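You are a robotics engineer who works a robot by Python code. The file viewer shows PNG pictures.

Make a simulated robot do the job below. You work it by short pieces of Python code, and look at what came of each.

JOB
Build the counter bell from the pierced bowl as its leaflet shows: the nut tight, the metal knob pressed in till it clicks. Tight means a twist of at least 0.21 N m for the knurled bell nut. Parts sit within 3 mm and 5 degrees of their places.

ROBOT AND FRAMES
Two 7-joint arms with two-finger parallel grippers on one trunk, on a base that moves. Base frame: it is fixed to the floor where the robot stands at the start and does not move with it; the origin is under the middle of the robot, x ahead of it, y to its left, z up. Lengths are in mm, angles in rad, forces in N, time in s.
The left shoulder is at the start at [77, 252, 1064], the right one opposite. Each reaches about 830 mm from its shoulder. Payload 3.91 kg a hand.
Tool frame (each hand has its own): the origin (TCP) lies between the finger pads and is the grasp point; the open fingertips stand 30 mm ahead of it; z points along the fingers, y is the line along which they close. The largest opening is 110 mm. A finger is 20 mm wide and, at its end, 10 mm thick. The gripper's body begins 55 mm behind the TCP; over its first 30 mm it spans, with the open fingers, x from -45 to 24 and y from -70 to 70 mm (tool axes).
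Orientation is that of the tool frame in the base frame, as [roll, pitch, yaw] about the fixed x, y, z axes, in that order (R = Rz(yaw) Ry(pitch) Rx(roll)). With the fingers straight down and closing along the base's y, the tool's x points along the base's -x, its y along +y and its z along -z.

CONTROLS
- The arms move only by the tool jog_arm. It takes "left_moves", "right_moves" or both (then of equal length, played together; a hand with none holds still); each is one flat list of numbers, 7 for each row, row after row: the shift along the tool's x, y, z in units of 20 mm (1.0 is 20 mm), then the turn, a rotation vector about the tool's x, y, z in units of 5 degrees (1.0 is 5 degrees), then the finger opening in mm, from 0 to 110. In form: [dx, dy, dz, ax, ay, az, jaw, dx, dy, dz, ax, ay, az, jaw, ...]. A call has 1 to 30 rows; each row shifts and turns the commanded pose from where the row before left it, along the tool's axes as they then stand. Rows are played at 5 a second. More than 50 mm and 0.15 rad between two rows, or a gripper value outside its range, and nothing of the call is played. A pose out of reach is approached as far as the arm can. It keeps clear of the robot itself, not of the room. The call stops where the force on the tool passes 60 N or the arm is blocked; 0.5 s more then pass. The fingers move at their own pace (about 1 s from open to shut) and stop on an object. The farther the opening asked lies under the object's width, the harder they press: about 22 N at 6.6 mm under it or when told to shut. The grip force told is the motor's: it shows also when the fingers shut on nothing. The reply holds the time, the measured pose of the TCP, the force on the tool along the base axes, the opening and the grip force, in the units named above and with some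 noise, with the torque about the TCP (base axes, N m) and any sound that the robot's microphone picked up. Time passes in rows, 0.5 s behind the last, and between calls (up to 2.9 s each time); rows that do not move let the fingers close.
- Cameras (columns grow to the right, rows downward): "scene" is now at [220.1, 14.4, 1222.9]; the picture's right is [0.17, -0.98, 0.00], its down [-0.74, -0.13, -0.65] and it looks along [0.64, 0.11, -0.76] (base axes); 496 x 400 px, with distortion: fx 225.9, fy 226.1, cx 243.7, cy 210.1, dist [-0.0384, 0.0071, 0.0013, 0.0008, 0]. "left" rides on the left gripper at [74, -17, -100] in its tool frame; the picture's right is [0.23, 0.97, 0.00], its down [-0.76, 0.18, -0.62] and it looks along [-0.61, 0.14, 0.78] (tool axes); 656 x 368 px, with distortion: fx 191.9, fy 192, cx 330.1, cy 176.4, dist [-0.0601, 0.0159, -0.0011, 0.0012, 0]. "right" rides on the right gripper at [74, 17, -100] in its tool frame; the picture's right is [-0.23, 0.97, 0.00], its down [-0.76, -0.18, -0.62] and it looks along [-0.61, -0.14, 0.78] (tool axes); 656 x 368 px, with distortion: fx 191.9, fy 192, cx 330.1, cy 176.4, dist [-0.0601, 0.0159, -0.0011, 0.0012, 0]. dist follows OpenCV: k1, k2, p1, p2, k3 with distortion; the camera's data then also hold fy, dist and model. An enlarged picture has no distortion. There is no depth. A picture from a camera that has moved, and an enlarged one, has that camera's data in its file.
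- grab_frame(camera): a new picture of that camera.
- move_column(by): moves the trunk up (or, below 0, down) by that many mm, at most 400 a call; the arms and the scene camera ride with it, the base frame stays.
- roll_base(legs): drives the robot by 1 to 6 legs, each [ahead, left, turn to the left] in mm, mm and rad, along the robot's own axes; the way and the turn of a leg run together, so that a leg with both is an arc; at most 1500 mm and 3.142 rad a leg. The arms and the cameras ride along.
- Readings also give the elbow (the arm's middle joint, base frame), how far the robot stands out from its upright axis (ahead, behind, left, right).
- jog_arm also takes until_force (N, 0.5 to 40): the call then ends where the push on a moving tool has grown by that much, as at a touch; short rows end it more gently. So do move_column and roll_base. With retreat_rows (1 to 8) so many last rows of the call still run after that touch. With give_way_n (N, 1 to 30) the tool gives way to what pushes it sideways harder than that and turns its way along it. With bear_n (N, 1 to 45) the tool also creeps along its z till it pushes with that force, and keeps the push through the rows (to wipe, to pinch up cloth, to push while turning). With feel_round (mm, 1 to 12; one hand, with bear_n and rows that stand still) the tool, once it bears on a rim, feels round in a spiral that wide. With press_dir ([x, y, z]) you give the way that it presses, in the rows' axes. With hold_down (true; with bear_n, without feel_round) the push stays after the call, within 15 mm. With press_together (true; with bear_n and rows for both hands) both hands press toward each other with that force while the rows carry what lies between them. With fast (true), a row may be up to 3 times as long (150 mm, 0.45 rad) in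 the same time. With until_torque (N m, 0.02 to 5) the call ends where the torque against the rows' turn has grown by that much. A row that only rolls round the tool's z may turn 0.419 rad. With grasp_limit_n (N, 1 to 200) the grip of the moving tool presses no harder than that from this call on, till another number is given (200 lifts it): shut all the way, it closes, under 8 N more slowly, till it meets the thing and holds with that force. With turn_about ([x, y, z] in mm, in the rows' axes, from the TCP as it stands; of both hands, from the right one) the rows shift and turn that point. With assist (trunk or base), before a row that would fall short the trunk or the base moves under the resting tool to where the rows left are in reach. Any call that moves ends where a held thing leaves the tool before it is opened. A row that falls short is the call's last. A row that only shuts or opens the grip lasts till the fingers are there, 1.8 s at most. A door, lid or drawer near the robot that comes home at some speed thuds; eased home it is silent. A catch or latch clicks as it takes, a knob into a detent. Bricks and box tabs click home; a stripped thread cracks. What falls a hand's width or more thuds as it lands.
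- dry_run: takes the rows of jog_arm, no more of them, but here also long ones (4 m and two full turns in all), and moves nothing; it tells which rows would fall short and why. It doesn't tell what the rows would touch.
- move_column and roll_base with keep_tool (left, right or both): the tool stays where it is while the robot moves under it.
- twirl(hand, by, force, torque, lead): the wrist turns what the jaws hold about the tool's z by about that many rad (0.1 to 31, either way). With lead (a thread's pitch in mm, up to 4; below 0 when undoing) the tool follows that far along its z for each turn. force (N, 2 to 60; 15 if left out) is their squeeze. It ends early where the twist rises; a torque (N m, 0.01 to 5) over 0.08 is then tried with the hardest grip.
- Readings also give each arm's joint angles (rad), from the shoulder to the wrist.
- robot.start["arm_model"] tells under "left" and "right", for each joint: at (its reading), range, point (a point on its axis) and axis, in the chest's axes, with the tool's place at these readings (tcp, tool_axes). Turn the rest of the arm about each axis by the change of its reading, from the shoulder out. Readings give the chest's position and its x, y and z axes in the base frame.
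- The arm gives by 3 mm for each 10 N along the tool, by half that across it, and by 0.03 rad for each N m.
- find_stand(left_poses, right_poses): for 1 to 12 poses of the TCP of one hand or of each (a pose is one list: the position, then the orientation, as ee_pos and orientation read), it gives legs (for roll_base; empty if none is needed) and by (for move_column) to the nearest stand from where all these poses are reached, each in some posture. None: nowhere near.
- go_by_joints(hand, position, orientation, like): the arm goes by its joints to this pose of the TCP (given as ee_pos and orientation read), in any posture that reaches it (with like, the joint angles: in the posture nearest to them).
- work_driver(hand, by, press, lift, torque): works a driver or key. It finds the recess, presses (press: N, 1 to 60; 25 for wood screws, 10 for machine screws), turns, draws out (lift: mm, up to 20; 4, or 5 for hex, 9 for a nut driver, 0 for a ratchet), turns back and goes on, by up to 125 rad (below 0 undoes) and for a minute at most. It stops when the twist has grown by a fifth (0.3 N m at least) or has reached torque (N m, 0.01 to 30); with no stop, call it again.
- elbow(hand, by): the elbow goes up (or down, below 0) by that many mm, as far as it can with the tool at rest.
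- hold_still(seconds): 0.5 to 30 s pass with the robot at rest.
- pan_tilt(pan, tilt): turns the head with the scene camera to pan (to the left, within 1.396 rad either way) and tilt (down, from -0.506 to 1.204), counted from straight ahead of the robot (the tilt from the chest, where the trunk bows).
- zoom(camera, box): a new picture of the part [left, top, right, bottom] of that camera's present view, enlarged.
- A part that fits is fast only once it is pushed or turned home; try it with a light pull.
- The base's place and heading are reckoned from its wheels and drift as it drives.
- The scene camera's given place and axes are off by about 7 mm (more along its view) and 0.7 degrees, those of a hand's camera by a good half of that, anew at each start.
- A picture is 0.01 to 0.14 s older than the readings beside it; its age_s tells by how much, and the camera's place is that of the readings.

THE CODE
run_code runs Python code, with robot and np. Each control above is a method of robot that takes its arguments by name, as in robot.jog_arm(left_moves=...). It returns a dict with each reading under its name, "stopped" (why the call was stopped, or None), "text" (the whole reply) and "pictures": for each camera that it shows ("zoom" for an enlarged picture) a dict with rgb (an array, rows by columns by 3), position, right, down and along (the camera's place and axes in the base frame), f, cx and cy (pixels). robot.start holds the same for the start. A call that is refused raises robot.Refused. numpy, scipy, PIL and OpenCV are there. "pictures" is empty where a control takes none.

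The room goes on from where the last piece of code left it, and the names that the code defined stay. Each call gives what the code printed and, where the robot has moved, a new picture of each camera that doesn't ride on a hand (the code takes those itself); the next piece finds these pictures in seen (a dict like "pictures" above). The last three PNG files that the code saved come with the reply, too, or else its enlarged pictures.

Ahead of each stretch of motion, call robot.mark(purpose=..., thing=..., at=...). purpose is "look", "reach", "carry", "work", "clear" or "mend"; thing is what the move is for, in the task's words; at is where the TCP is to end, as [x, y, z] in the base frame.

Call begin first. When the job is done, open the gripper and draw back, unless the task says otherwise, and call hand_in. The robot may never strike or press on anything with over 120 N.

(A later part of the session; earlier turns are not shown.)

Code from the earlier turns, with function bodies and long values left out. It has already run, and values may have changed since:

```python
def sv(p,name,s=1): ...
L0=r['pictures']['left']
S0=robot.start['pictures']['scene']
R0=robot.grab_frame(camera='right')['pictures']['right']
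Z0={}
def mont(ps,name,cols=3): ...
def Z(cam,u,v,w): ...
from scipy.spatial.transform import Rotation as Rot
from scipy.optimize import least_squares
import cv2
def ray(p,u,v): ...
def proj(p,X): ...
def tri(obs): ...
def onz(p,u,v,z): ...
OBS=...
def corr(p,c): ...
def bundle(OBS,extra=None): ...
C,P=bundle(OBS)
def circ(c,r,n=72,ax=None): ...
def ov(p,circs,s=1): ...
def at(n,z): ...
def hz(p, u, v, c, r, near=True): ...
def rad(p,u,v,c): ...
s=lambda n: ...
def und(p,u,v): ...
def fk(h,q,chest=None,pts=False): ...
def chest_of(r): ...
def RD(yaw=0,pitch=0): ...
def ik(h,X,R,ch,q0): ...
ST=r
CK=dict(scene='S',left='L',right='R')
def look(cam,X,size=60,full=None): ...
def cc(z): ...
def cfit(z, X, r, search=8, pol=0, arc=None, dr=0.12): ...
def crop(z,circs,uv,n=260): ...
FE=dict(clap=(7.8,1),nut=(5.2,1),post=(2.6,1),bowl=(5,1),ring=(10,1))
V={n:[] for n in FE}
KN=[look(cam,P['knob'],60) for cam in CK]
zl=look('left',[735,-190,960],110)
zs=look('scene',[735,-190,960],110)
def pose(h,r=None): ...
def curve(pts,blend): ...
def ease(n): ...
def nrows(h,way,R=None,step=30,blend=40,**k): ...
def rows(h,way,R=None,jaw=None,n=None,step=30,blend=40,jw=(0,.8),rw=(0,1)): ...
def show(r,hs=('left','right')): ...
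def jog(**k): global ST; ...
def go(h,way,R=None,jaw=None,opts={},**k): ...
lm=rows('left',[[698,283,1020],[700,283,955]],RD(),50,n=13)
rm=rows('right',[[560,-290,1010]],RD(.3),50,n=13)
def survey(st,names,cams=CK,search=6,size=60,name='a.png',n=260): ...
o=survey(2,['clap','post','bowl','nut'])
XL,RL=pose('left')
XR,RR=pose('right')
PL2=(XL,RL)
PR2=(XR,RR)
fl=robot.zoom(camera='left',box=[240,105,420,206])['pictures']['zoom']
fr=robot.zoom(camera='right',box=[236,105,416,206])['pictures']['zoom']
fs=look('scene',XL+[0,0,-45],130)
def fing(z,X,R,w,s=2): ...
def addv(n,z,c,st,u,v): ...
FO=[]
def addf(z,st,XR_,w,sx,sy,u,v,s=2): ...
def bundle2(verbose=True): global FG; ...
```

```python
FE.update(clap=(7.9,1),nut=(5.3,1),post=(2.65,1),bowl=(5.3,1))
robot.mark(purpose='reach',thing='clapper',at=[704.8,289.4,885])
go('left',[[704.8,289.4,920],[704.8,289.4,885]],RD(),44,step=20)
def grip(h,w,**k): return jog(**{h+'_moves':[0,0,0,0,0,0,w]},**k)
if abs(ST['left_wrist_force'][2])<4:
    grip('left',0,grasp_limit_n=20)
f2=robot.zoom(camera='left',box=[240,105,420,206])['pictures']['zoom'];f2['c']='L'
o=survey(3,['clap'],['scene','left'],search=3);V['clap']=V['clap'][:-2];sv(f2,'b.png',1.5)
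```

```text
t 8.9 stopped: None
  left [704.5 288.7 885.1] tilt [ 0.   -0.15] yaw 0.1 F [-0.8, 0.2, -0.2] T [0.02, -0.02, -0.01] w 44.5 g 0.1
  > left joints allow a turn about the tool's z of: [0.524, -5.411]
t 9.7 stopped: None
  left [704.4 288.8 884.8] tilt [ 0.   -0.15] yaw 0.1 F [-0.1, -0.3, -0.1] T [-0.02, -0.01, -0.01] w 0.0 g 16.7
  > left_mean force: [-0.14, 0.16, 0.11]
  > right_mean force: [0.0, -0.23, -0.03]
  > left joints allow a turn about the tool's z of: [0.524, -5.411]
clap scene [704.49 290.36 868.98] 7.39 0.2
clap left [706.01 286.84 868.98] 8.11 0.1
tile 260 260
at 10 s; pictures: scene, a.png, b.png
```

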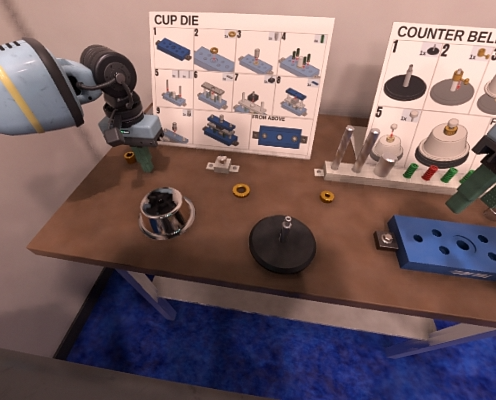

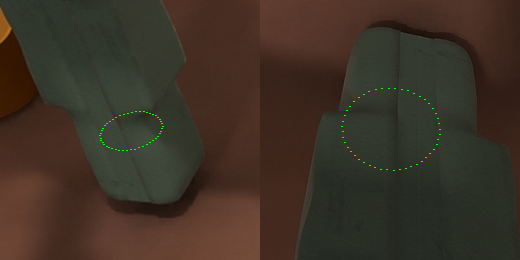

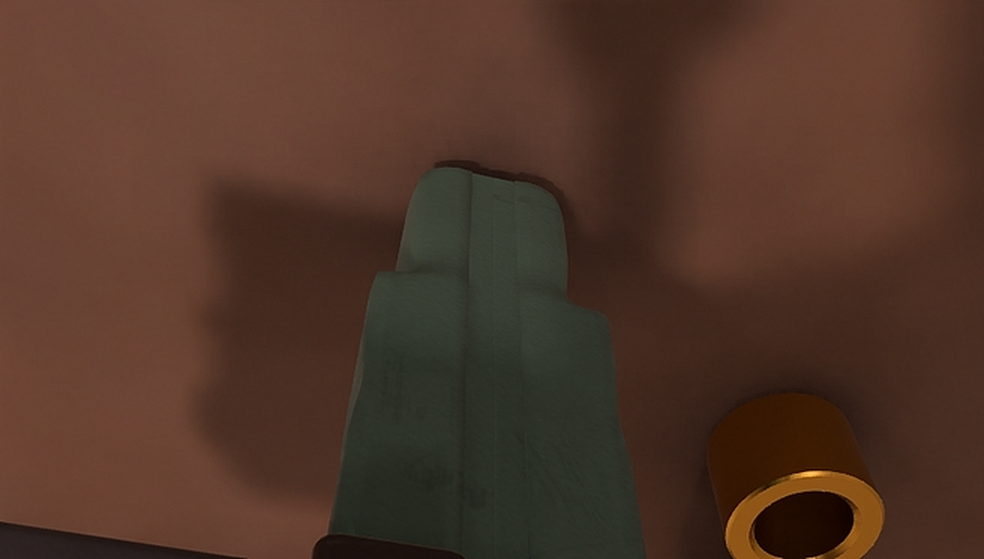

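```python
a=robot.grab_frame(camera='left')['pictures']['left']
z1=look('left',[735,335,865],90);z2=look('scene',[735,335,865],110);z3=look('right',[735,335,865],130)
mont([a,z1,z2,z3],'a.png',2)
print(ST['text'])
```

```text
tile 656 394
time_s: 9.7
left_ee_pos: [704.4, 288.8, 884.8]
left_orientation: [-3.139, 0.0, -3.14]
left_wrist_force: [-0.1, -0.3, -0.1]
left_mean force: [-0.14, 0.16, 0.11]
left_torque: [-0.02, -0.01, -0.01]
left_grip_width: 0.0
left_grasp_force: 16.7
left_joint angles: [2.224, 0.73, -1.688, 1.389, -1.492, 1.527, -2.485]
left_elbow: [440.2, 454.3, 1088.8]
right_ee_pos: [560.7, -291.3, 1009.5]
right_orientation: [-3.141, -0.003, -2.846]
right_wrist_force: [0.8, -1.3, -0.2]
right_mean force: [0.0, -0.23, -0.03]
right_torque: [0.01, 0.01, 0.03]
right_grip_width: 50.4
right_grasp_force: 0.1
right_joint angles: [2.414, 1.018, -1.503, 1.946, -1.314, 1.801, -2.473]
right_elbow: [366.7, -521.0, 1121.1]
left joints allow a turn about the tool's z of: [0.524, -5.411]
trunk travel left (down, up): [-327.0, 187.0]
robot x, y, heading: [95.9, -2.9, 0.0]
stands out: [657.0, 311.0, 522.0, 588.0]
chest position: [158.6, 0.8, 1075.4]
chest axes: [[0.8469, 0.0015, -0.5317], [-0.0018, 1.0, 0.0], [0.5317, 0.001, 0.8469]]
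head pan, tilt: [0.12, 0.878]
at 10 s; pictures: a.png
```

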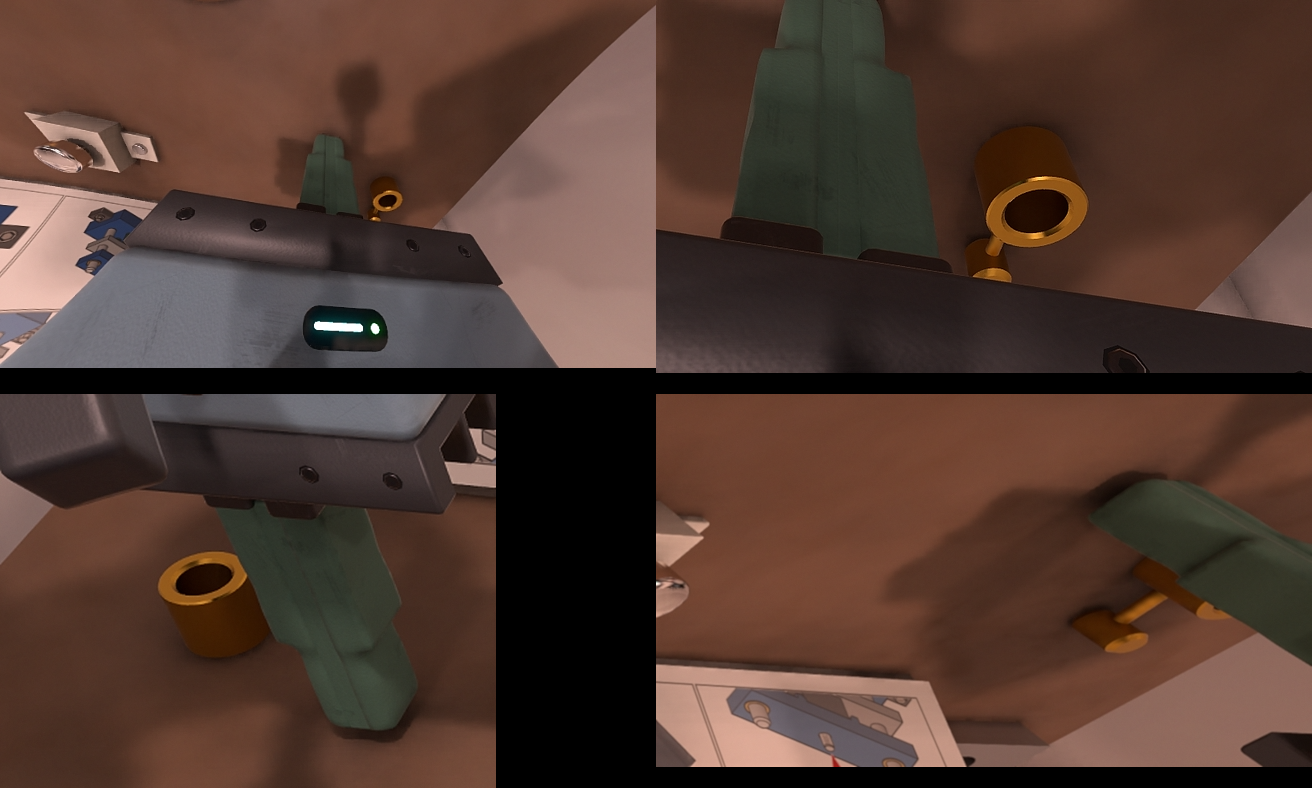

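```python
X,e=tri([(cc(z1),1036-656,210),(cc(z2),203,578-394)]);print(X,e)
for z in (z1,z2): print(cfit(z,[X[0],X[1],869],7.9,3,1))
print('ham',tri([(cc(z1),990-656,280),(cc(z3),1127-656,642-394)]))
s2=corr(seen['scene'],C['S']);s0=corr(S0,C['S'])
zc=robot.zoom(camera='scene',box=[125,0,185,48])['pictures']['zoom'];zc['c']='S'
print('leaf corner',onz(cc(fl),678/2,638/2,853),onz(cc(fl),320/2,573/2,853),onz(cc(z3),931-656,680-394,853))
A=onz(cc(fl),678/2,640/2,853);B=onz(cc(fl),320/2,575/2,853);e=(B-A)/np.linalg.norm(B-A)
o_,d=ray(s2,*und(s2,150,11));T=o_+d*((A-o_)@e)/(d@e);print('top',T,e)
print('plate',onz(cc(fs),371/2,172/2,850),onz(cc(fs),530/2,184/2,850))
o=survey(3,['post','bowl','nut','ring'],['scene'],search=3)
```

```text
[736.18 349.58 869.  ] [np.float64(0.1), np.float64(0.1)]
(array([736.51, 349.77, 869.  ]), np.float64(7.875218283834695), array([379.92, 211.2 ]), np.float64(5.448041308958407))
(array([735.95, 349.29, 869.  ]), np.float64(7.730922476674758), array([203.37, 184.82]), np.float64(5.135085160800132))
ham (array([770.94, 352.15, 863.34]), [np.float64(0.2), np.float64(0.2)])
leaf corner [811.8  316.54 853.  ] [810.73 244.69 853.  ] [812.74 323.77 853.  ]
top [ 970.49  314.27 1114.29] [-0.02 -1.    0.  ]
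plate [842.83 398.42 850.  ] [843.27 362.54 850.  ]
post scene [542.05 -39.45 927.7 ] 2.63 7.2
bowl scene [576.43 195.99 894.86] 5.22 3.1
nut scene [ 669.33 -133.37  860.44] 5.27 5.2
ring scene [664.03  54.31 857.04] 10.57 3.9
tile 260 260
at 10 s; pictures: a.png
```

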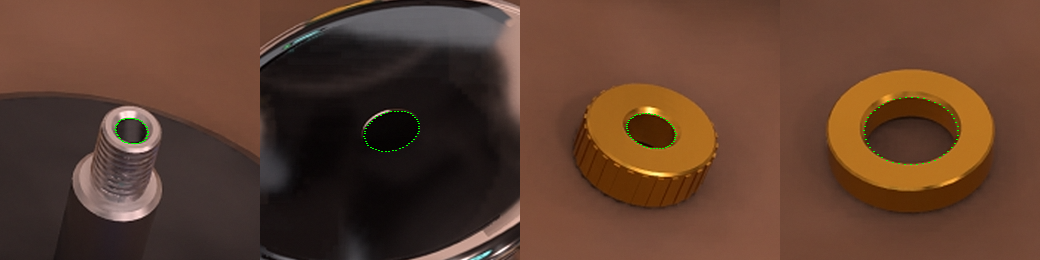

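```python
P['clap2']=np.array([736.3,349.6,869]);FE['clap2']=FE['clap'];V['clap2']=[]
robot.mark(purpose='mend',thing='clapper',at=[736.3,349.6,885])
m=rows('left',[[704.4,288.8,925],[736.3,349.6,930],[736.3,349.6,908]],RD(),50,step=24,blend=25,jw=(0.0,.7))
print(robot.dry_run(left_moves=m)['text'])
jog(left_moves=m)
o=survey(4,['clap2'],['scene','left'],search=4)
z=o['left','clap2'];c=onz(cc(z),*z['uv'],869)
if z['q']>3 and np.linalg.norm(c-P['clap2'])<4:
    go('left',[[c[0],c[1],885]],RD(),step=14)
    o=survey(5,['clap2'],['left'],search=4)
    if o['left','clap2']['q']>2.5: grip('left',0,grasp_limit_n=20)
f2=robot.zoom(camera='left',box=[240,105,420,206])['pictures']['zoom'];f2['c']='L';sv(f2,'b.png',1.5)
```

```text
every row is in reach
t 11.5 stopped: None
  left [737.1 348.2 908.7] tilt [0.06 0.26] yaw -0.0 F [-0.8, -0.3, -0.6] T [0.03, -0.03, -0.02] w 50.1 g 0.1
  > left joints allow a turn about the tool's z of: [0.175, -5.76]
clap2 scene [735.86 349.25 869.  ] 7.76 4.9
clap2 left [735.92 349.34 869.  ] 8.13 4.4
tile 260 260
t 12.5 stopped: None
  left [736.6 350.7 882.4] tilt [0.06 0.26] yaw 0.1 F [0.7, 0.6, -0.4] T [0.03, -0.01, -0.02] w 50.1 g 0.0
  > left joints allow a turn about the tool's z of: [0.175, -5.76]
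clap2 left [735.39 348.44 869.  ] 8.05 4.2
tile 260 260
t 13.3 stopped: None
  left [736.5 350.8 882.3] tilt [0.06 0.26] yaw 0.1 F [0.1, 0.7, 0.4] T [-0.01, 0.0, 0.0] w 24.3 g 21.6
  > left_mean force: [0.08, -0.03, -0.01]
  > right_mean force: [0.13, -0.05, 0.03]
  > left joints allow a turn about the tool's z of: [0.175, -5.76]
at 13 s; pictures: scene, a.png, b.png
```

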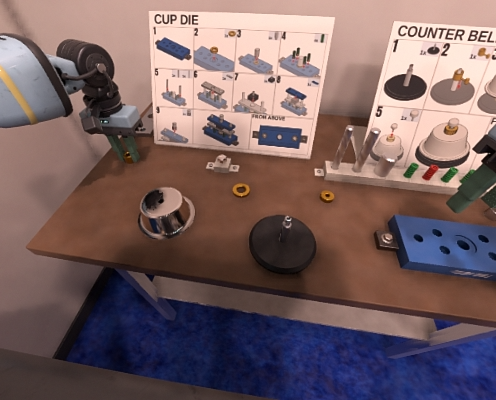

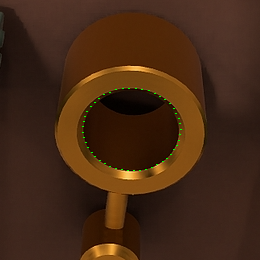

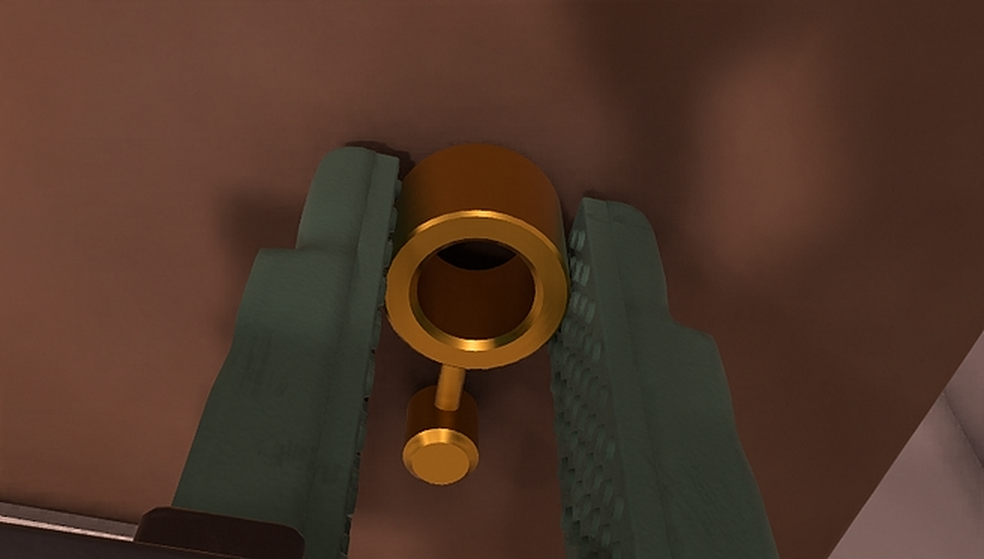

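```python
z=look('left',P['clap2'],50);c,rr,uv,q=cfit(z,P['clap2'],8,4,1);X,R=pose('left');inh=R.T@(c-X);print(c,rr,inh)
robot.mark(purpose='carry',thing='clapper',at=[542,-39.4,895])
t=P['post']-RD()@inh
go('left',[[X[0],X[1],975],[t[0],t[1],995],[t[0],t[1],974]],RD(),step=40,blend=60)
r=robot.grab_frame(camera='left');print(r.keys())
X,R=pose('left')
zs=[look(cam,P['post']+[0,0,12],70) for cam in CK]
for z in zs:
    print(z['c'],'post',cfit(z,P['post'],2.65,3,1)[::3],'clap',cfit(z,X+R@inh,7.9,3,1)[::3])
print(X+R@inh)
mont([ov(cc(z),[(P['post'],2.65),(X+R@inh,7.9),(X+R@inh-[0,0,19],12)]) for z in zs],'a.png',2)
```

```text
[735.77 350.51 869.  ] 8.053271705914003 [ 0.75 -0.35 13.3 ]
t 17.5 stopped: None
  left [540.5 -38.3 979.2] tilt [-0.   -0.32] yaw -0.4 F [0.0, 0.3, -0.6] T [0.03, 0.01, -0.02] w 24.3 g 22.4
  > left joints allow a turn about the tool's z of: [1.396, -4.363]
dict_keys(['stopped', 'text', 'taken', 'pictures'])
S post (array([541.78, -39.23, 927.7 ]), np.float64(2.7302245232139137)) clap (array([537.84, -37.25, 965.9 ]), np.float64(3.3974973772815407))
L post (array([539.46, -42.86, 927.7 ]), np.float64(1.0337021989153214)) clap (array([538.22, -37.61, 965.9 ]), np.float64(2.7547509332261413))
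R post (array([541.78, -38.53, 927.7 ]), np.float64(6.204252051003443)) clap (array([538.7 , -41.87, 965.9 ]), np.float64(0.3747625183442154))
[539.75 -38.72 965.9 ]
tile 656 394
at 18 s; pictures: scene, a.png
```

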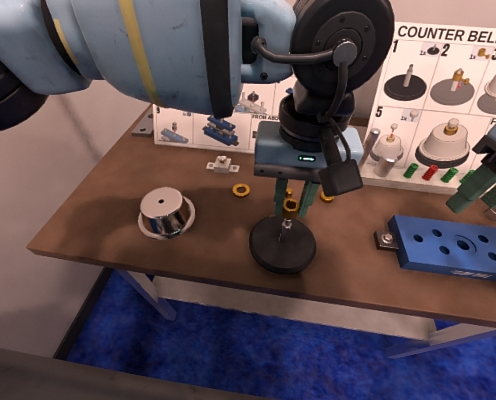

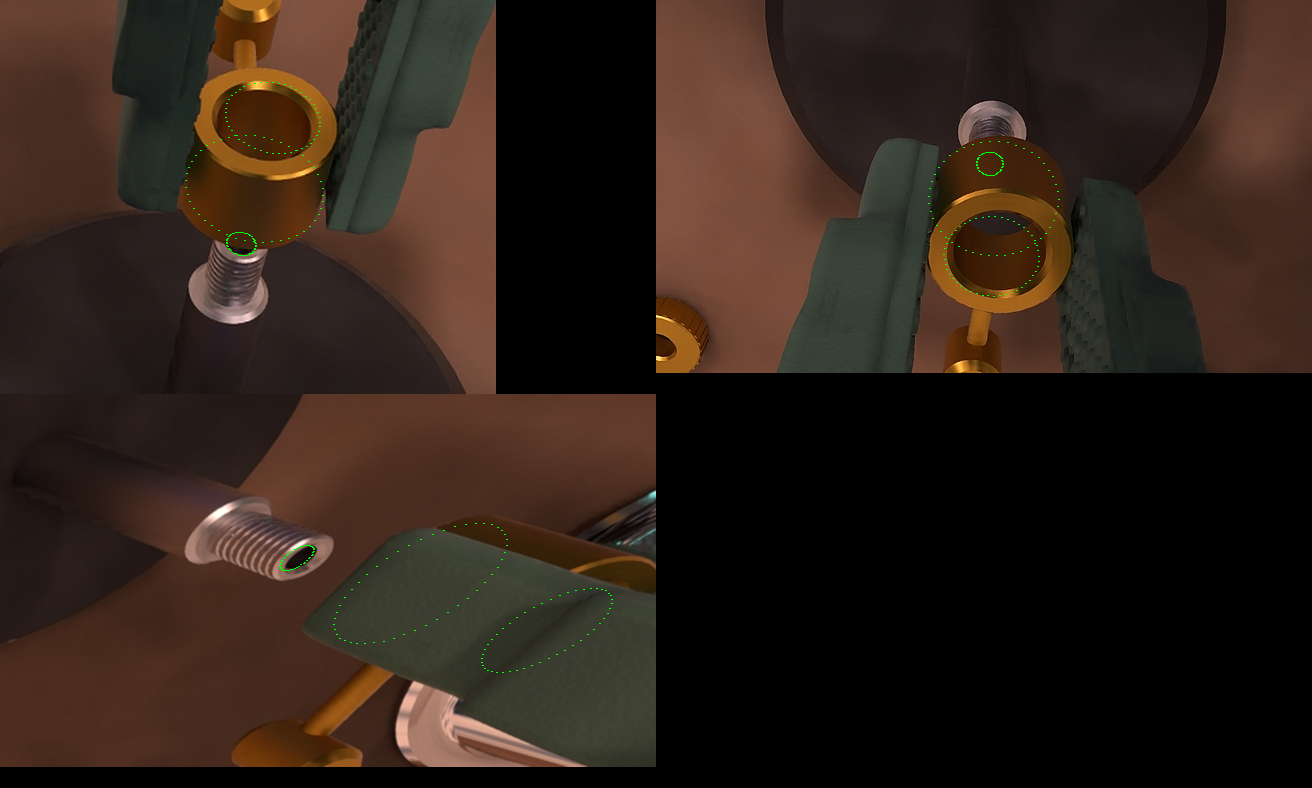

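```python
def camT(p): return np.array(p['position']),np.stack([p['right'],p['down'],p['along']],1)
HC={}
for h,p in (('left',L0),('right',R0)):
    X,R=pose(h,robot.start);c,B=camT(p);HC[h]=(R.T@(c-X),R.T@B);print(HC[h][0])
def now(h,p=None):
    p=p or robot.grab_frame(camera=h)['pictures'][h];c,B=camT(p);R=Rot.from_matrix(B@HC[h][1].T).as_matrix();return c-R@HC[h][0],R
X,R=now('left');print(X,np.degrees(R[:2,2]),pose('left')[0])
zs=[look(cam,P['post']+[0,0,12],70) for cam in CK]
P['sh']=P['post']-[0,0,15.5]
for z in zs:
    print(z['c'],'sh',cfit(z,P['sh'],7.3,3,-1),'clap',cfit(z,X+R@inh,7.9,3,1))
print(X+R@inh)
mont([ov(cc(z),[(P['sh'],7.3),(X+R@inh,7.9),(X+R@inh-[0,0,19],12)]) for z in zs],'a.png',2)
```

```text
[  71.53  -16.35 -100.69]
[  71.34   16.38 -101.87]
[537.58 -37.33 978.86] [-0.26 -0.09] [540.5 -38.3 979.2]
S sh (array([542.37, -39.48, 912.2 ]), np.float64(7.517722240946826), array([227.85, 290.64]), np.float64(4.7525710282521265)) clap (array([538.13, -37.3 , 965.57]), np.float64(7.926059702276467), array([263.06, 124.59]), np.float64(3.3915974691863666))
L sh (array([542.28, -39.12, 912.2 ]), np.float64(7.53352713469775), array([335.66, 132.88]), np.float64(4.015752019834772)) clap (array([538.43, -37.57, 965.57]), np.float64(7.909883664052615), array([343.14, 250.84]), np.float64(2.6717396712540835))
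R sh (array([541.91, -38.37, 912.2 ]), np.float64(7.522964702067114), array([226.82, 136.67]), np.float64(4.27338499644969)) clap (array([535.16, -37.23, 965.57]), np.float64(8.267696396582359), array([579.46, 212.11]), np.float64(0.8599839084170312))
[536.77 -37.69 965.57]
tile 656 394
at 18 s; pictures: a.png
```

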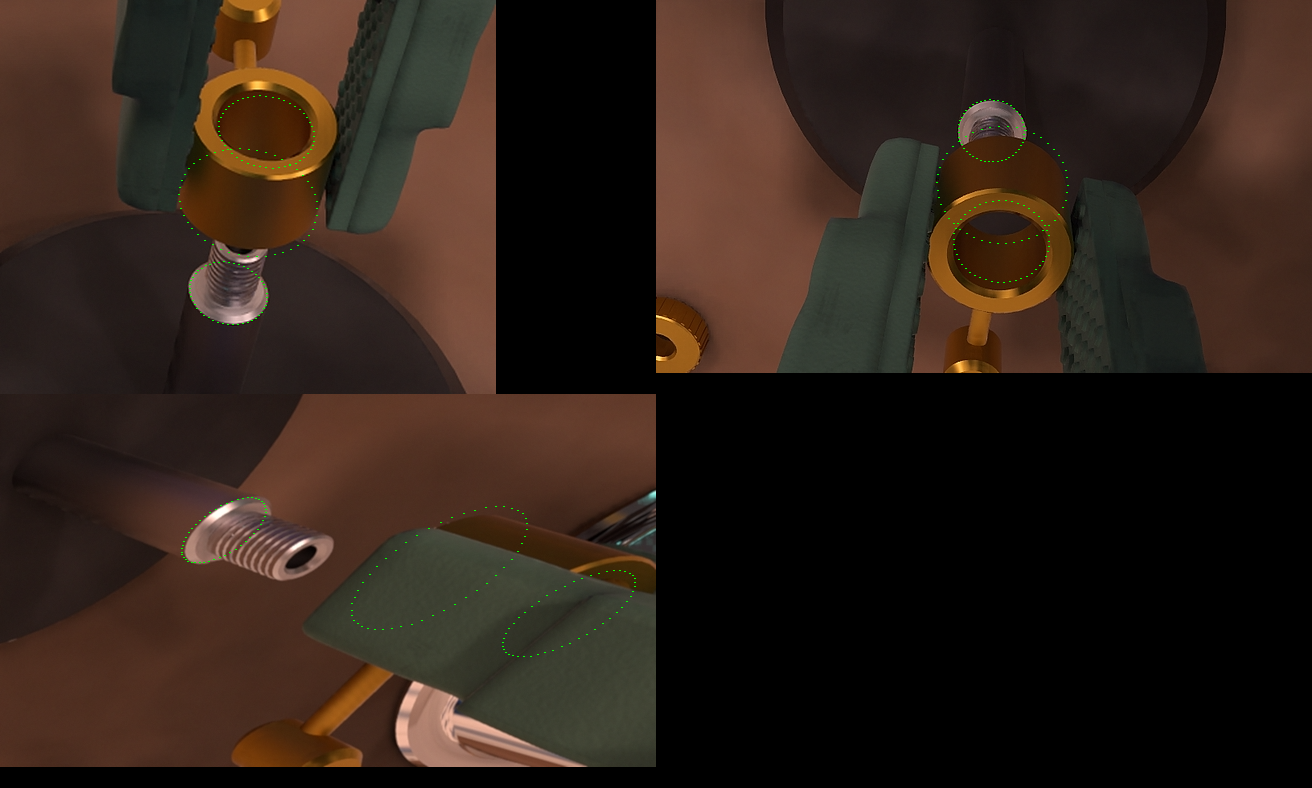

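```python
for nm,p,(X,R) in (('L0',L0,pose('left',robot.start)),('L2',fl,PL2),('Lnow',zs[1],pose('left')),('R0',R0,pose('right',robot.start)),('R2',fr,PR2),('Rnow',zs[2],pose('right'))):
    c,B=camT(p);print(nm,R.T@(c-X),np.array2string((R.T@B).T.ravel(),precision=4))
for h in ('left','right'):
    X,R=fk(h,ST[h+'_joint angles'],chest_of(ST));c,B=camT(zs[1 if h=='left' else 2]);print(h,X,R.T@(c-X))
print(ST['text'])
```

```text
L0 [  71.53  -16.35 -100.69] [ 0.2272  0.9738  0.0022 -0.7613  0.179  -0.6231 -0.6073  0.14    0.782 ]
L2 [  74.13  -16.84 -100.68] [ 0.2267  0.974   0.0004 -0.7613  0.1775 -0.6236 -0.6075  0.1412  0.7817]
Lnow [  74.    -15.75 -100.61] [ 0.2267  0.9739 -0.0027 -0.7642  0.1762 -0.6205 -0.6038  0.1427  0.7842]
R0 [  71.34   16.38 -101.87] [-0.227   0.9739  0.0018 -0.7607 -0.1762 -0.6248 -0.6082 -0.1432  0.7808]
R2 [  72.3    16.58 -101.47] [-0.2274  0.9738  0.0005 -0.7603 -0.1772 -0.6249 -0.6085 -0.1425  0.7807]
Rnow [  72.44   16.21 -101.33] [-0.2266  0.9741 -0.0024 -0.7594 -0.1782 -0.6257 -0.6099 -0.14    0.78  ]
left [540.03 -36.97 979.53] [  73.85  -16.96 -100.06]
right [ 561.59 -291.29 1009.65] [  73.13   16.68 -101.28]
time_s: 17.5
left_ee_pos: [540.5, -38.3, 979.2]
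left_orientation: [-3.136, 0.0, 3.135]
left_wrist_force: [0.0, 0.3, -0.6]
left_torque: [0.03, 0.01, -0.02]
left_grip_width: 24.3
left_grasp_force: 22.4
left_joint angles: [2.429, 0.138, -1.588, 1.658, -1.272, 1.566, -1.634]
left_elbow: [496.2, 269.3, 1161.8]
right_ee_pos: [560.8, -291.2, 1009.6]
right_orientation: [-3.139, -0.003, -2.844]
right_wrist_force: [0.1, 0.8, 0.1]
right_torque: [-0.01, 0.0, 0.0]
right_grip_width: 50.4
right_grasp_force: 0.1
right_joint angles: [2.416, 1.018, -1.503, 1.946, -1.312, 1.803, -2.473]
right_elbow: [366.9, -518.6, 1120.5]
left joints allow a turn about the tool's z of: [1.396, -4.363]
trunk travel left (down, up): [-327.0, 187.0]
robot x, y, heading: [95.9, -2.9, 0.0]
stands out: [513.0, 311.0, 325.0, 588.0]
chest position: [159.3, 0.2, 1074.7]
chest axes: [[0.8467, 0.0015, -0.5321], [-0.0018, 1.0, 0.0], [0.5321, 0.001, 0.8467]]
head pan, tilt: [0.12, 0.878]
at 18 s; pictures: none, as the robot has not moved
```

```python
for h,sg in (('left',1),('right',-1)):
    B=np.array([[.2272*sg,.9738,0],[-.7612,.1776*sg,-.6237],[-.6074,.1417*sg,.7817]]).T;HC[h]=(np.array([74,-17.*sg,-100]),Rot.from_matrix(B).as_matrix())
for F in FO: F['X'],F['R']=now('right',fr) if F['z'] is fr else now('left',fl)
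FE['sh']=(7.5,-1);V['sh']=[]
for z in V['post']+zs:
    c,rr,uv,q=cfit(z,P['sh'],7.5,2,-1);print(z['c'],z.get('st'),c,round(rr,2),round(q,1))
    if q>3 and abs(rr-7.5)<.2: addv('sh',z,z['c'],z.get('st',6),*uv)
o=survey(6,['nut','ring','bowl'],['left'],search=4)
bundle2()
X,R=now('left',f2);c=cfit(f2,[736,350.5,P['clap'][2]],8,4,1)[0];inh=R.T@(c-X);print('grasp',X,inh)
X,R=now('left');print('now',X,X+R@inh)
for z in zs[:2]: print(z['c'],'sh',cfit(z,P['sh'],7.5,3,-1)[0],'clap',cfit(z,X+R@inh,7.9,3,1)[0])
```

```text
S 0 [542.14 -40.19 912.2 ] 7.48 5.0
S 0 [542.38 -40.24 912.2 ] 7.43 5.5
L 0 [542.82 -41.13 912.2 ] 7.57 4.7
R 0 [541.67 -40.88 912.2 ] 7.55 4.3
S 1 [542.36 -39.51 912.2 ] 7.52 4.5
L 1 [542.67 -38.73 912.2 ] 7.48 5.1
R 1 [543.71 -40.   912.2 ] 7.71 3.7
S 2 [542.22 -39.43 912.2 ] 7.52 4.4
R 2 [541.95 -38.22 912.2 ] 7.49 4.0
S 3 [542.37 -39.52 912.2 ] 7.51 4.4
S None [542.37 -39.48 912.2 ] 7.52 4.8
L None [542.27 -39.12 912.2 ] 7.53 4.0
R None [541.9  -38.37 912.2 ] 7.52 4.3
nut left [ 668.76 -132.85  860.44] 5.28 5.0
ring left [661.47  55.55 857.04] 9.81 0.1
bowl left [576.57 197.21 894.86] 5.43 6.7
tile 260 260
cost 52.65135869345234 369 shift [-0.13  0.17 -0.  ] fing [-0.05  0.39  0.08]
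S [5.57 2.69 0.12] [-0.73 -0.2  -0.68]
L [1.58 0.28 0.32] [-0.21  0.15  0.12]
R [2.14 1.47 3.91] [ 0.08  0.19 -0.18]
clap [704.64 289.44 870.06] [0.59 0.43 0.83]
nut [ 669.77 -132.99  861.14] [0.5  0.27 0.71]
post [542.66 -39.12 928.58] [0.38 0.25 0.67]
bowl [576.49 196.29 896.11] [0.43 0.33 0.74]
ring [661.56  54.31 860.29] [0.72 0.31 0.91]
knob [740.43 111.29 882.17] [1.29 0.43 1.16]
scr1 [739.48 141.15 856.87] [0.65 0.33 0.82]
scr2 [737.51  80.98 857.27] [0.63 0.3  0.8 ]
clap2 [735.24 348.92 870.12] [0.79 0.41 1.2 ]
sh [542.67 -39.11 913.4 ] [0.37 0.25 0.67]
('L', 0) [ 0.   -0.04  0.12] [0.05 0.02 0.03]
('L', 1) [-0.41 -0.13 -0.28] [ 0.1   0.01 -0.06]
('L', 2) [-0.04  0.07  0.02] [-0.01 -0.   -0.  ]
('L', 4) [-0.23 -0.26 -0.05] [ 0.02 -0.02 -0.  ]
('L', 5) [0.27 0.25 0.03] [-0.02  0.02  0.  ]
('L', 6) [-0.19  0.29 -0.03] [-0.12 -0.04  0.01]
('R', 0) [ 0.34 -0.16 -0.3 ] [0.04 0.09 0.04]
('R', 1) [ 1.32 -0.42 -1.07] [-0.02  0.05  0.  ]
('R', 2) [-0.07 -0.47  0.32] [ 0.03 -0.02 -0.03]
('R', 6) [-0.15 -0.25  0.1 ] [ 0.02 -0.03 -0.04]
('S', 0) [ 0.04  0.01 -0.02] [0.02 0.01 0.  ]
('S', 1) [-0.01 -0.   -0.01] [-0.   -0.01 -0.01]
('S', 2) [ 0.01 -0.07 -0.01] [ 0.01 -0.   -0.  ]
('S', 3) [-0.03 -0.04 -0.  ] [-0.01 -0.01  0.01]
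('S', 4) [ 0.02 -0.    0.01] [0.   0.01 0.  ]
('S', 6) [-0.02  0.01  0.  ] [-0. -0.  0.]
grasp [736.14 350.83 884.81] [ 0.82 -0.42 14.75]
now [540.05 -36.91 979.49] [539.16 -37.39 964.75]
S sh [542.68 -39.18 913.4 ] clap [540.3  -37.3  964.75]
L sh [541.97 -39.09 913.4 ] clap [539.19 -37.33 964.75]
at 18 s; pictures: a.png
```

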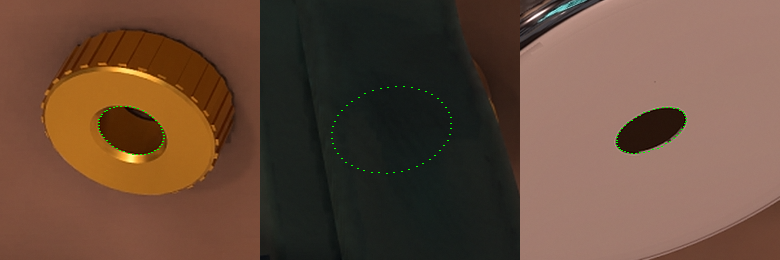

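```python
V['ring']=[z for z in V['ring'] if z['q']>3];bundle2(False)
_pose=pose
def pose(h,r=None): return now(h) if r is None else _pose(h,r)
def show(r,hs=('left','right')):
    print('t',r['time_s'],'stopped:',r['stopped'])
    for h in hs:
        X,R=now(h);print(' ',h,X,'(read',r[h+'_ee_pos'],') tilt',np.degrees(R[:2,2]),'yaw',round(np.degrees(np.arctan2(-R[0,1],R[1,1])),1),'F',r[h+'_wrist_force'],'T',r[h+'_torque'],'w',r[h+'_grip_width'],'g',r[h+'_grasp_force'])
    for l in r['text'].split('\n'):
        if l.split(':')[0] not in robot.start and 'allow a turn' not in l: print('  >',l)
X,R=now('left',f2);c=cfit(f2,[736,350.5,P['clap'][2]],8,4,1)[0];inh=R.T@(c-X)
X,R=now('left');d=np.mean([cfit(z,P['sh'],7.5,3,-1)[0]-cfit(z,X+R@inh,7.9,3,1)[0] for z in zs[:2]],0);print(d)
t=X+d
go('left',[[t[0],t[1],967],[t[0],t[1],953]],RD(),step=14,blend=5)
zs=[look(cam,P['post'],60) for cam in CK];X,R=now('left')
for z in zs[:2]: print(z['c'],'clap',cfit(z,X+R@inh,7.9,3,1)[::3])
print(X+R@inh,P['post'])
mont([ov(cc(z),[(P['post'],2.65),(X+R@inh,7.9)]) for z in zs],'a.png',2)
if np.linalg.norm((X+R@inh-P['post'])[:2])<1.2 and abs(ST['left_wrist_force'][2])<3:
    go('left',[[X[0],X[1],892]],step=14,opts=dict(until_force=5))
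    mont([look(cam,P['post']-[0,0,45],110) for cam in CK],'b.png',2)
```

```text
cost 29.270522809745565 366 shift [-0.09  0.14 -0.  ] fing [-0.06  0.38  0.1 ]
S [5.64 2.82 0.23] [-0.71 -0.21 -0.68]
L [1.56 0.51 0.42] [-0.12  0.16  0.1 ]
R [2.14 1.37 4.02] [ 0.06  0.19 -0.18]
clap [704.72 289.46 869.91] [0.59 0.43 0.83]
nut [ 669.82 -133.02  860.96] [0.5  0.27 0.71]
post [542.71 -39.17 928.44] [0.38 0.25 0.67]
bowl [576.5  196.27 895.96] [0.43 0.33 0.74]
ring [664.18  54.7  857.9 ] [0.88 0.32 1.03]
knob [740.47 111.28 882.01] [1.29 0.43 1.16]
scr1 [739.52 141.15 856.73] [0.66 0.33 0.82]
scr2 [737.54  80.98 857.13] [0.63 0.3  0.8 ]
clap2 [735.29 348.94 870.06] [0.79 0.41 1.2 ]
sh [542.7  -39.15 913.26] [0.37 0.25 0.67]
[  2.53  -1.83 -51.33]
t 18.5 stopped: None
  left [542.83 -39.64 952.97] (read [542.5, -39.7, 953.1] ) tilt [ 0.3  -0.08] yaw -0.0 F [-0.8, -0.1, -0.7] T [-0.02, -0.01, -0.01] w 24.3 g 21.8
S clap (array([543.04, -39.64, 938.07]), np.float64(3.7330536447409566))
L clap (array([542.22, -40.03, 938.07]), np.float64(3.0072002552788906))
[542.21 -40.05 938.07] [542.71 -39.17 928.44]
tile 656 394
t 21.6 stopped: stopped in row 7 (left hand): the force on the tool changed by as much as was asked; the commanded pose now lies on the row's line, as far along as the tool got
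  left [543.61 -37.87 899.31] (read [542.0, -39.1, 898.7] ) tilt [ 0.36 -0.18] yaw 0.0 F [0.8, 0.3, 1.0] T [0.0, 0.01, 0.05] w 24.2 g 21.8
  > stopped in row 7 (left hand): the force on the tool changed by as much as was asked; the commanded pose now lies on the row's line, as far along as the tool got
tile 656 394
at 22 s; pictures: scene, a.png, b.png
```

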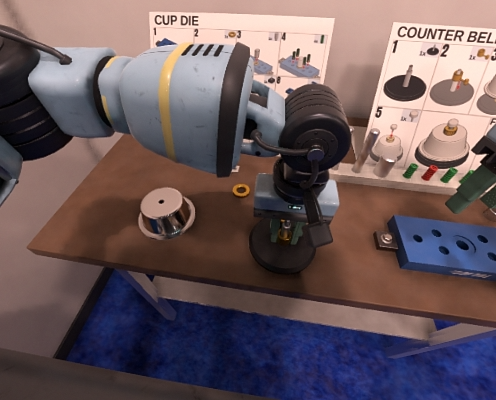

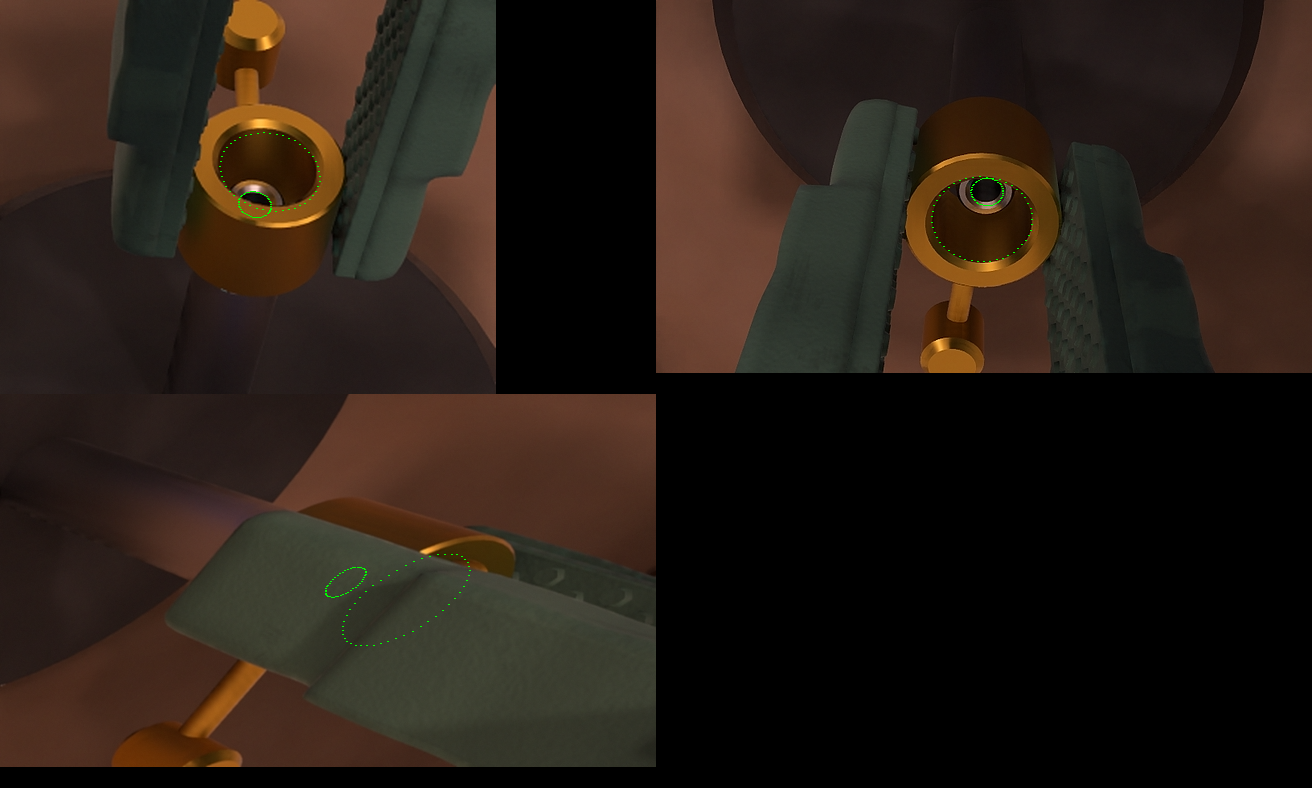

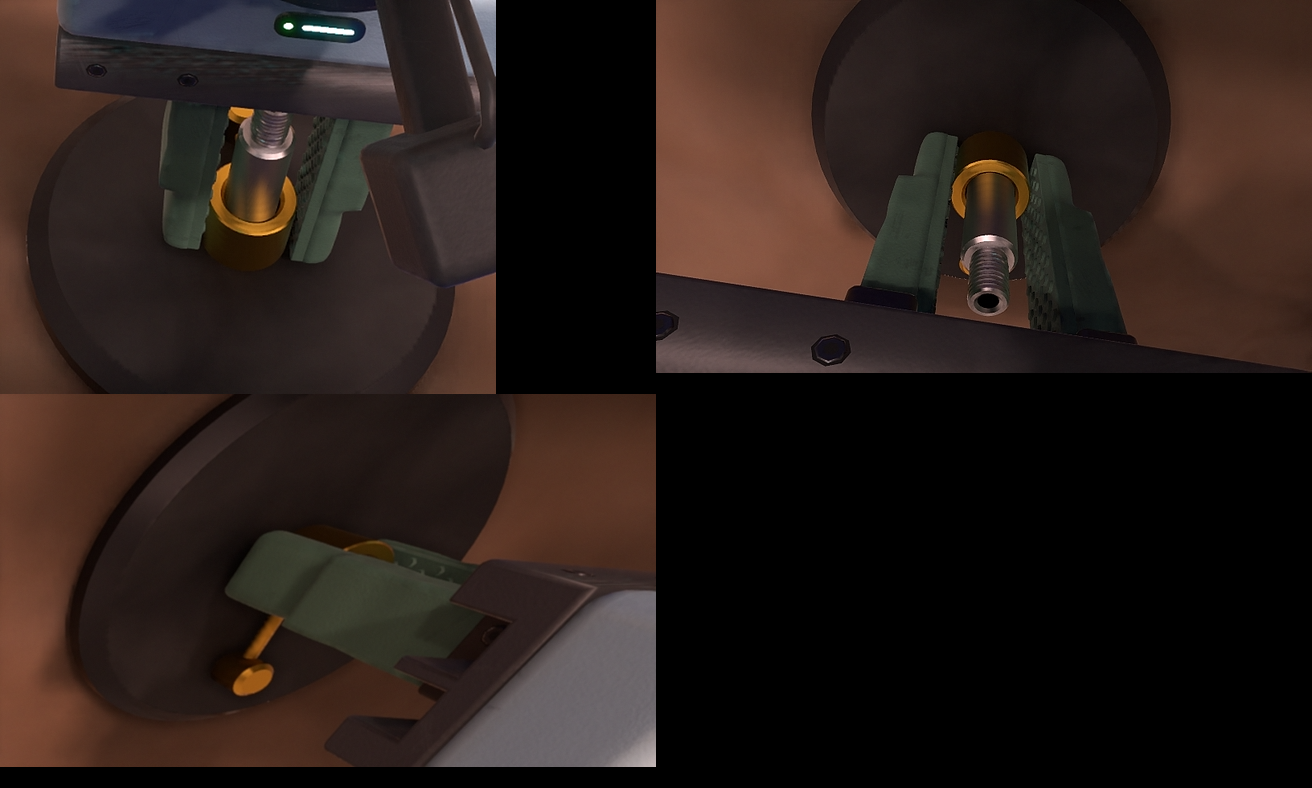

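```python
X,R=now('left')
robot.mark(purpose='clear',thing='clapper',at=[X[0],X[1],985])
grip('left',40)
robot.mark(purpose='reach',thing='pierced bowl',at=[576.5,196.3,910])
go('left',[[X[0],X[1],1000],[576.5,196.3,1000],[576.5,196.3,945]],RD(),106,step=36,blend=35,jw=(.2,.8))
o=survey(7,['bowl','post'],search=5);mont([o['left'],o['right']],'b.png')
```

```text
t 22.1 stopped: None
  left [540.58 -38.26 898.2 ] (read [540.4, -38.6, 897.0] ) tilt [ 0.33 -0.06] yaw -0.0 F [0.3, 0.4, 0.6] T [0.05, 0.03, -0.03] w 40.2 g 0.2
  > left_mean force: [-0.1, -0.23, 0.01]
  > right_mean force: [0.11, 0.12, -0.19]
t 25.5 stopped: None
  left [575.7  195.97 946.13] (read [575.0, 195.4, 945.4] ) tilt [0.01 0.03] yaw 0.1 F [0.8, 0.8, -0.5] T [0.03, -0.05, -0.02] w 105.8 g 0.0
bowl scene [576.37 196.19 895.96] 5.33 8.3
post scene [542.53 -39.16 928.44] 2.61 6.8
bowl left [575.84 196.8  895.96] 5.44 9.6
post right [543.2  -37.74 928.44] 2.47 6.2
tile 260 260
tile 656 368
at 26 s; pictures: scene, a.png, b.png
```

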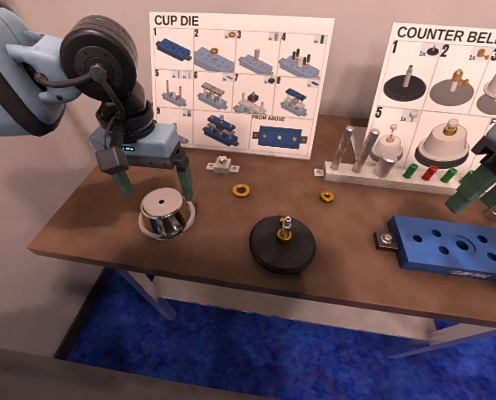

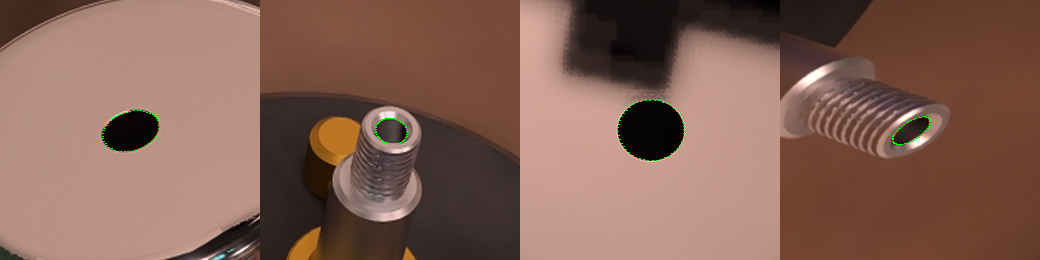

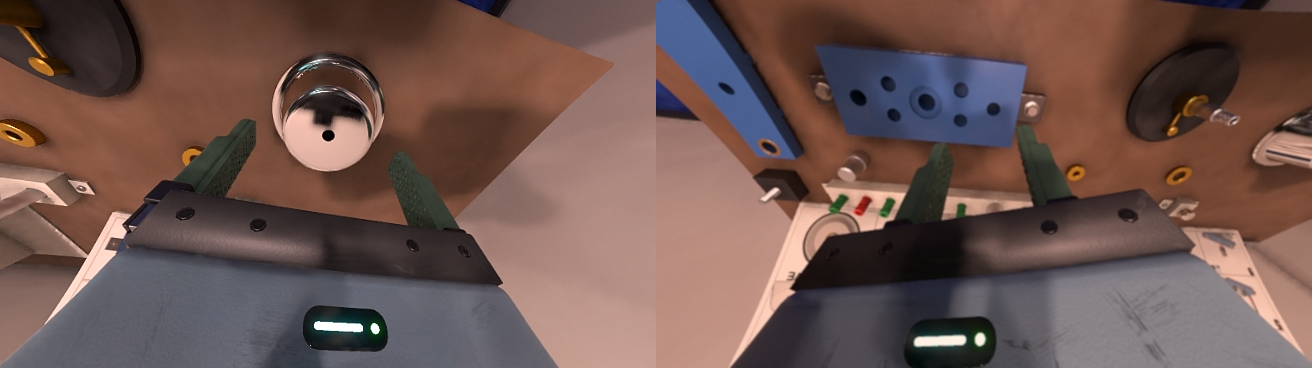

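```python
go('left',[[576,196.7,908]],RD(),100,step=18)
o=survey(8,['bowl'],['left'],search=5);z=o['left','bowl'];c=onz(cc(z),*z['uv'],P['bowl'][2]);X,R=now('left')
B0=look('left',P['bowl']-[0,0,15],140)
if z['q']>4 and np.linalg.norm((c-X)[:2])<2.5:
    grip('left',0,grasp_limit_n=20)
B1=look('left',P['bowl']-[0,0,15],140)
z=look('left',P['bowl'],50);c,rr,uv,q=cfit(z,P['bowl'],5.4,4,1);X,R=now('left');inh=R.T@(c-X);print(c,rr,inh);Rg=R
mont([B0,B1,look('scene',P['bowl']-[0,0,15],140),z],'a.png',2)
```

```text
t 26.7 stopped: None
  left [578.22 196.46 907.86] (read [577.0, 196.2, 906.5] ) tilt [0.02 0.09] yaw 0.1 F [0.1, 0.4, 0.2] T [0.02, -0.01, 0.01] w 99.7 g 0.1
bowl left [576.53 195.96 895.96] 5.45 7.0
tile 260 260
t 27.7 stopped: None
  left [578.22 197.49 907.54] (read [576.5, 197.0, 907.1] ) tilt [-0.01  0.19] yaw 0.2 F [0.1, -0.2, -0.8] T [0.0, -0.03, 0.01] w 85.0 g 22.3
  > left_mean force: [0.0, -0.33, 0.28]
  > right_mean force: [-0.01, 0.2, -0.26]
[576.96 197.29 895.96] 5.427614149368903 [ 1.26 -0.24 11.58]
tile 656 394
at 28 s; pictures: scene, a.png
```

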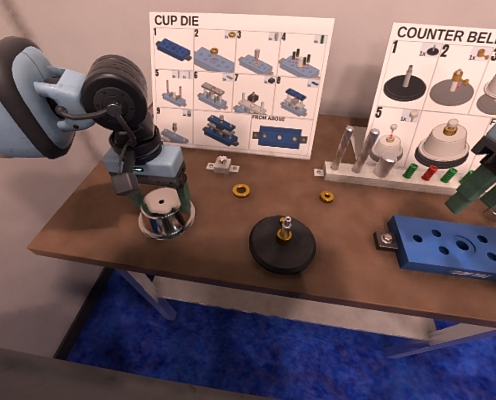

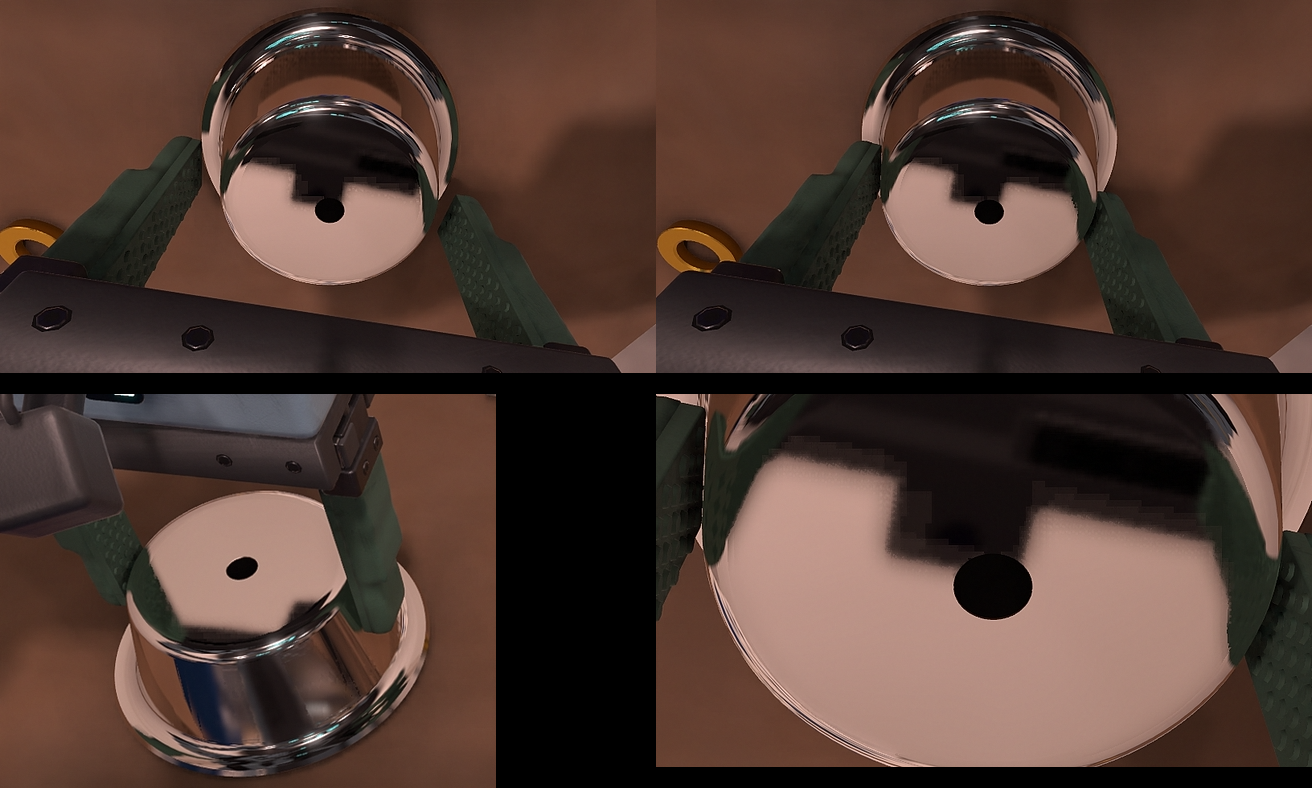

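```python
robot.mark(purpose='carry',thing='pierced bowl',at=[543.6,-39,926])
t=np.array([542.4,-39.15,0])-RD()@inh;X,R=now('left')
go('left',[[X[0],X[1],1008],[t[0],t[1],1010],[t[0],t[1],950]],RD(),step=28,blend=30)
def bowlcheck(name='a.png'):
    X,R=now('left');H=X+R@inh
    zs=[look(cam,H,50) for cam in CK];ob=[];tl=[]
    for z in zs:
        c,rr,uv,q=cfit(z,H,5.4,4,1);print(z['c'],c,round(rr,2),round(q,1));tl.append(ov(cc(z),[(c,rr)]));z['uv']=uv;z['C']=c
    print('pred',H);mont(tl,name,2);return zs
zs=bowlcheck()
X,R=now('left');H=X+R@inh
B2=look('left',H-[0,0,15],140)
mont([ov(cc(z),[(c_-[0,0,44],56.5)]) for z,c_ in ((B1,np.array([576.96,197.29,895.96])),(B2,H),(look('scene',H-[0,0,15],150),H),(look('right',H-[0,0,15],150),H))],'b.png',2)
```

```text
t 32.0 stopped: None
  left [543.85 -39.8  950.88] (read [541.9, -39.7, 949.6] ) tilt [ 0.05 -0.28] yaw -0.2 F [0.1, 0.0, 0.5] T [-0.01, -0.04, -0.03] w 85.0 g 21.9
S [541.98 -40.18 939.3 ] 5.43 7.7
L [542.61 -40.08 939.3 ] 5.44 6.8
R [542.26 -38.86 939.3 ] 5.23 1.3
pred [542.6  -40.09 939.3 ]
tile 656 394
tile 656 394
at 32 s; pictures: scene, a.png, b.png
```

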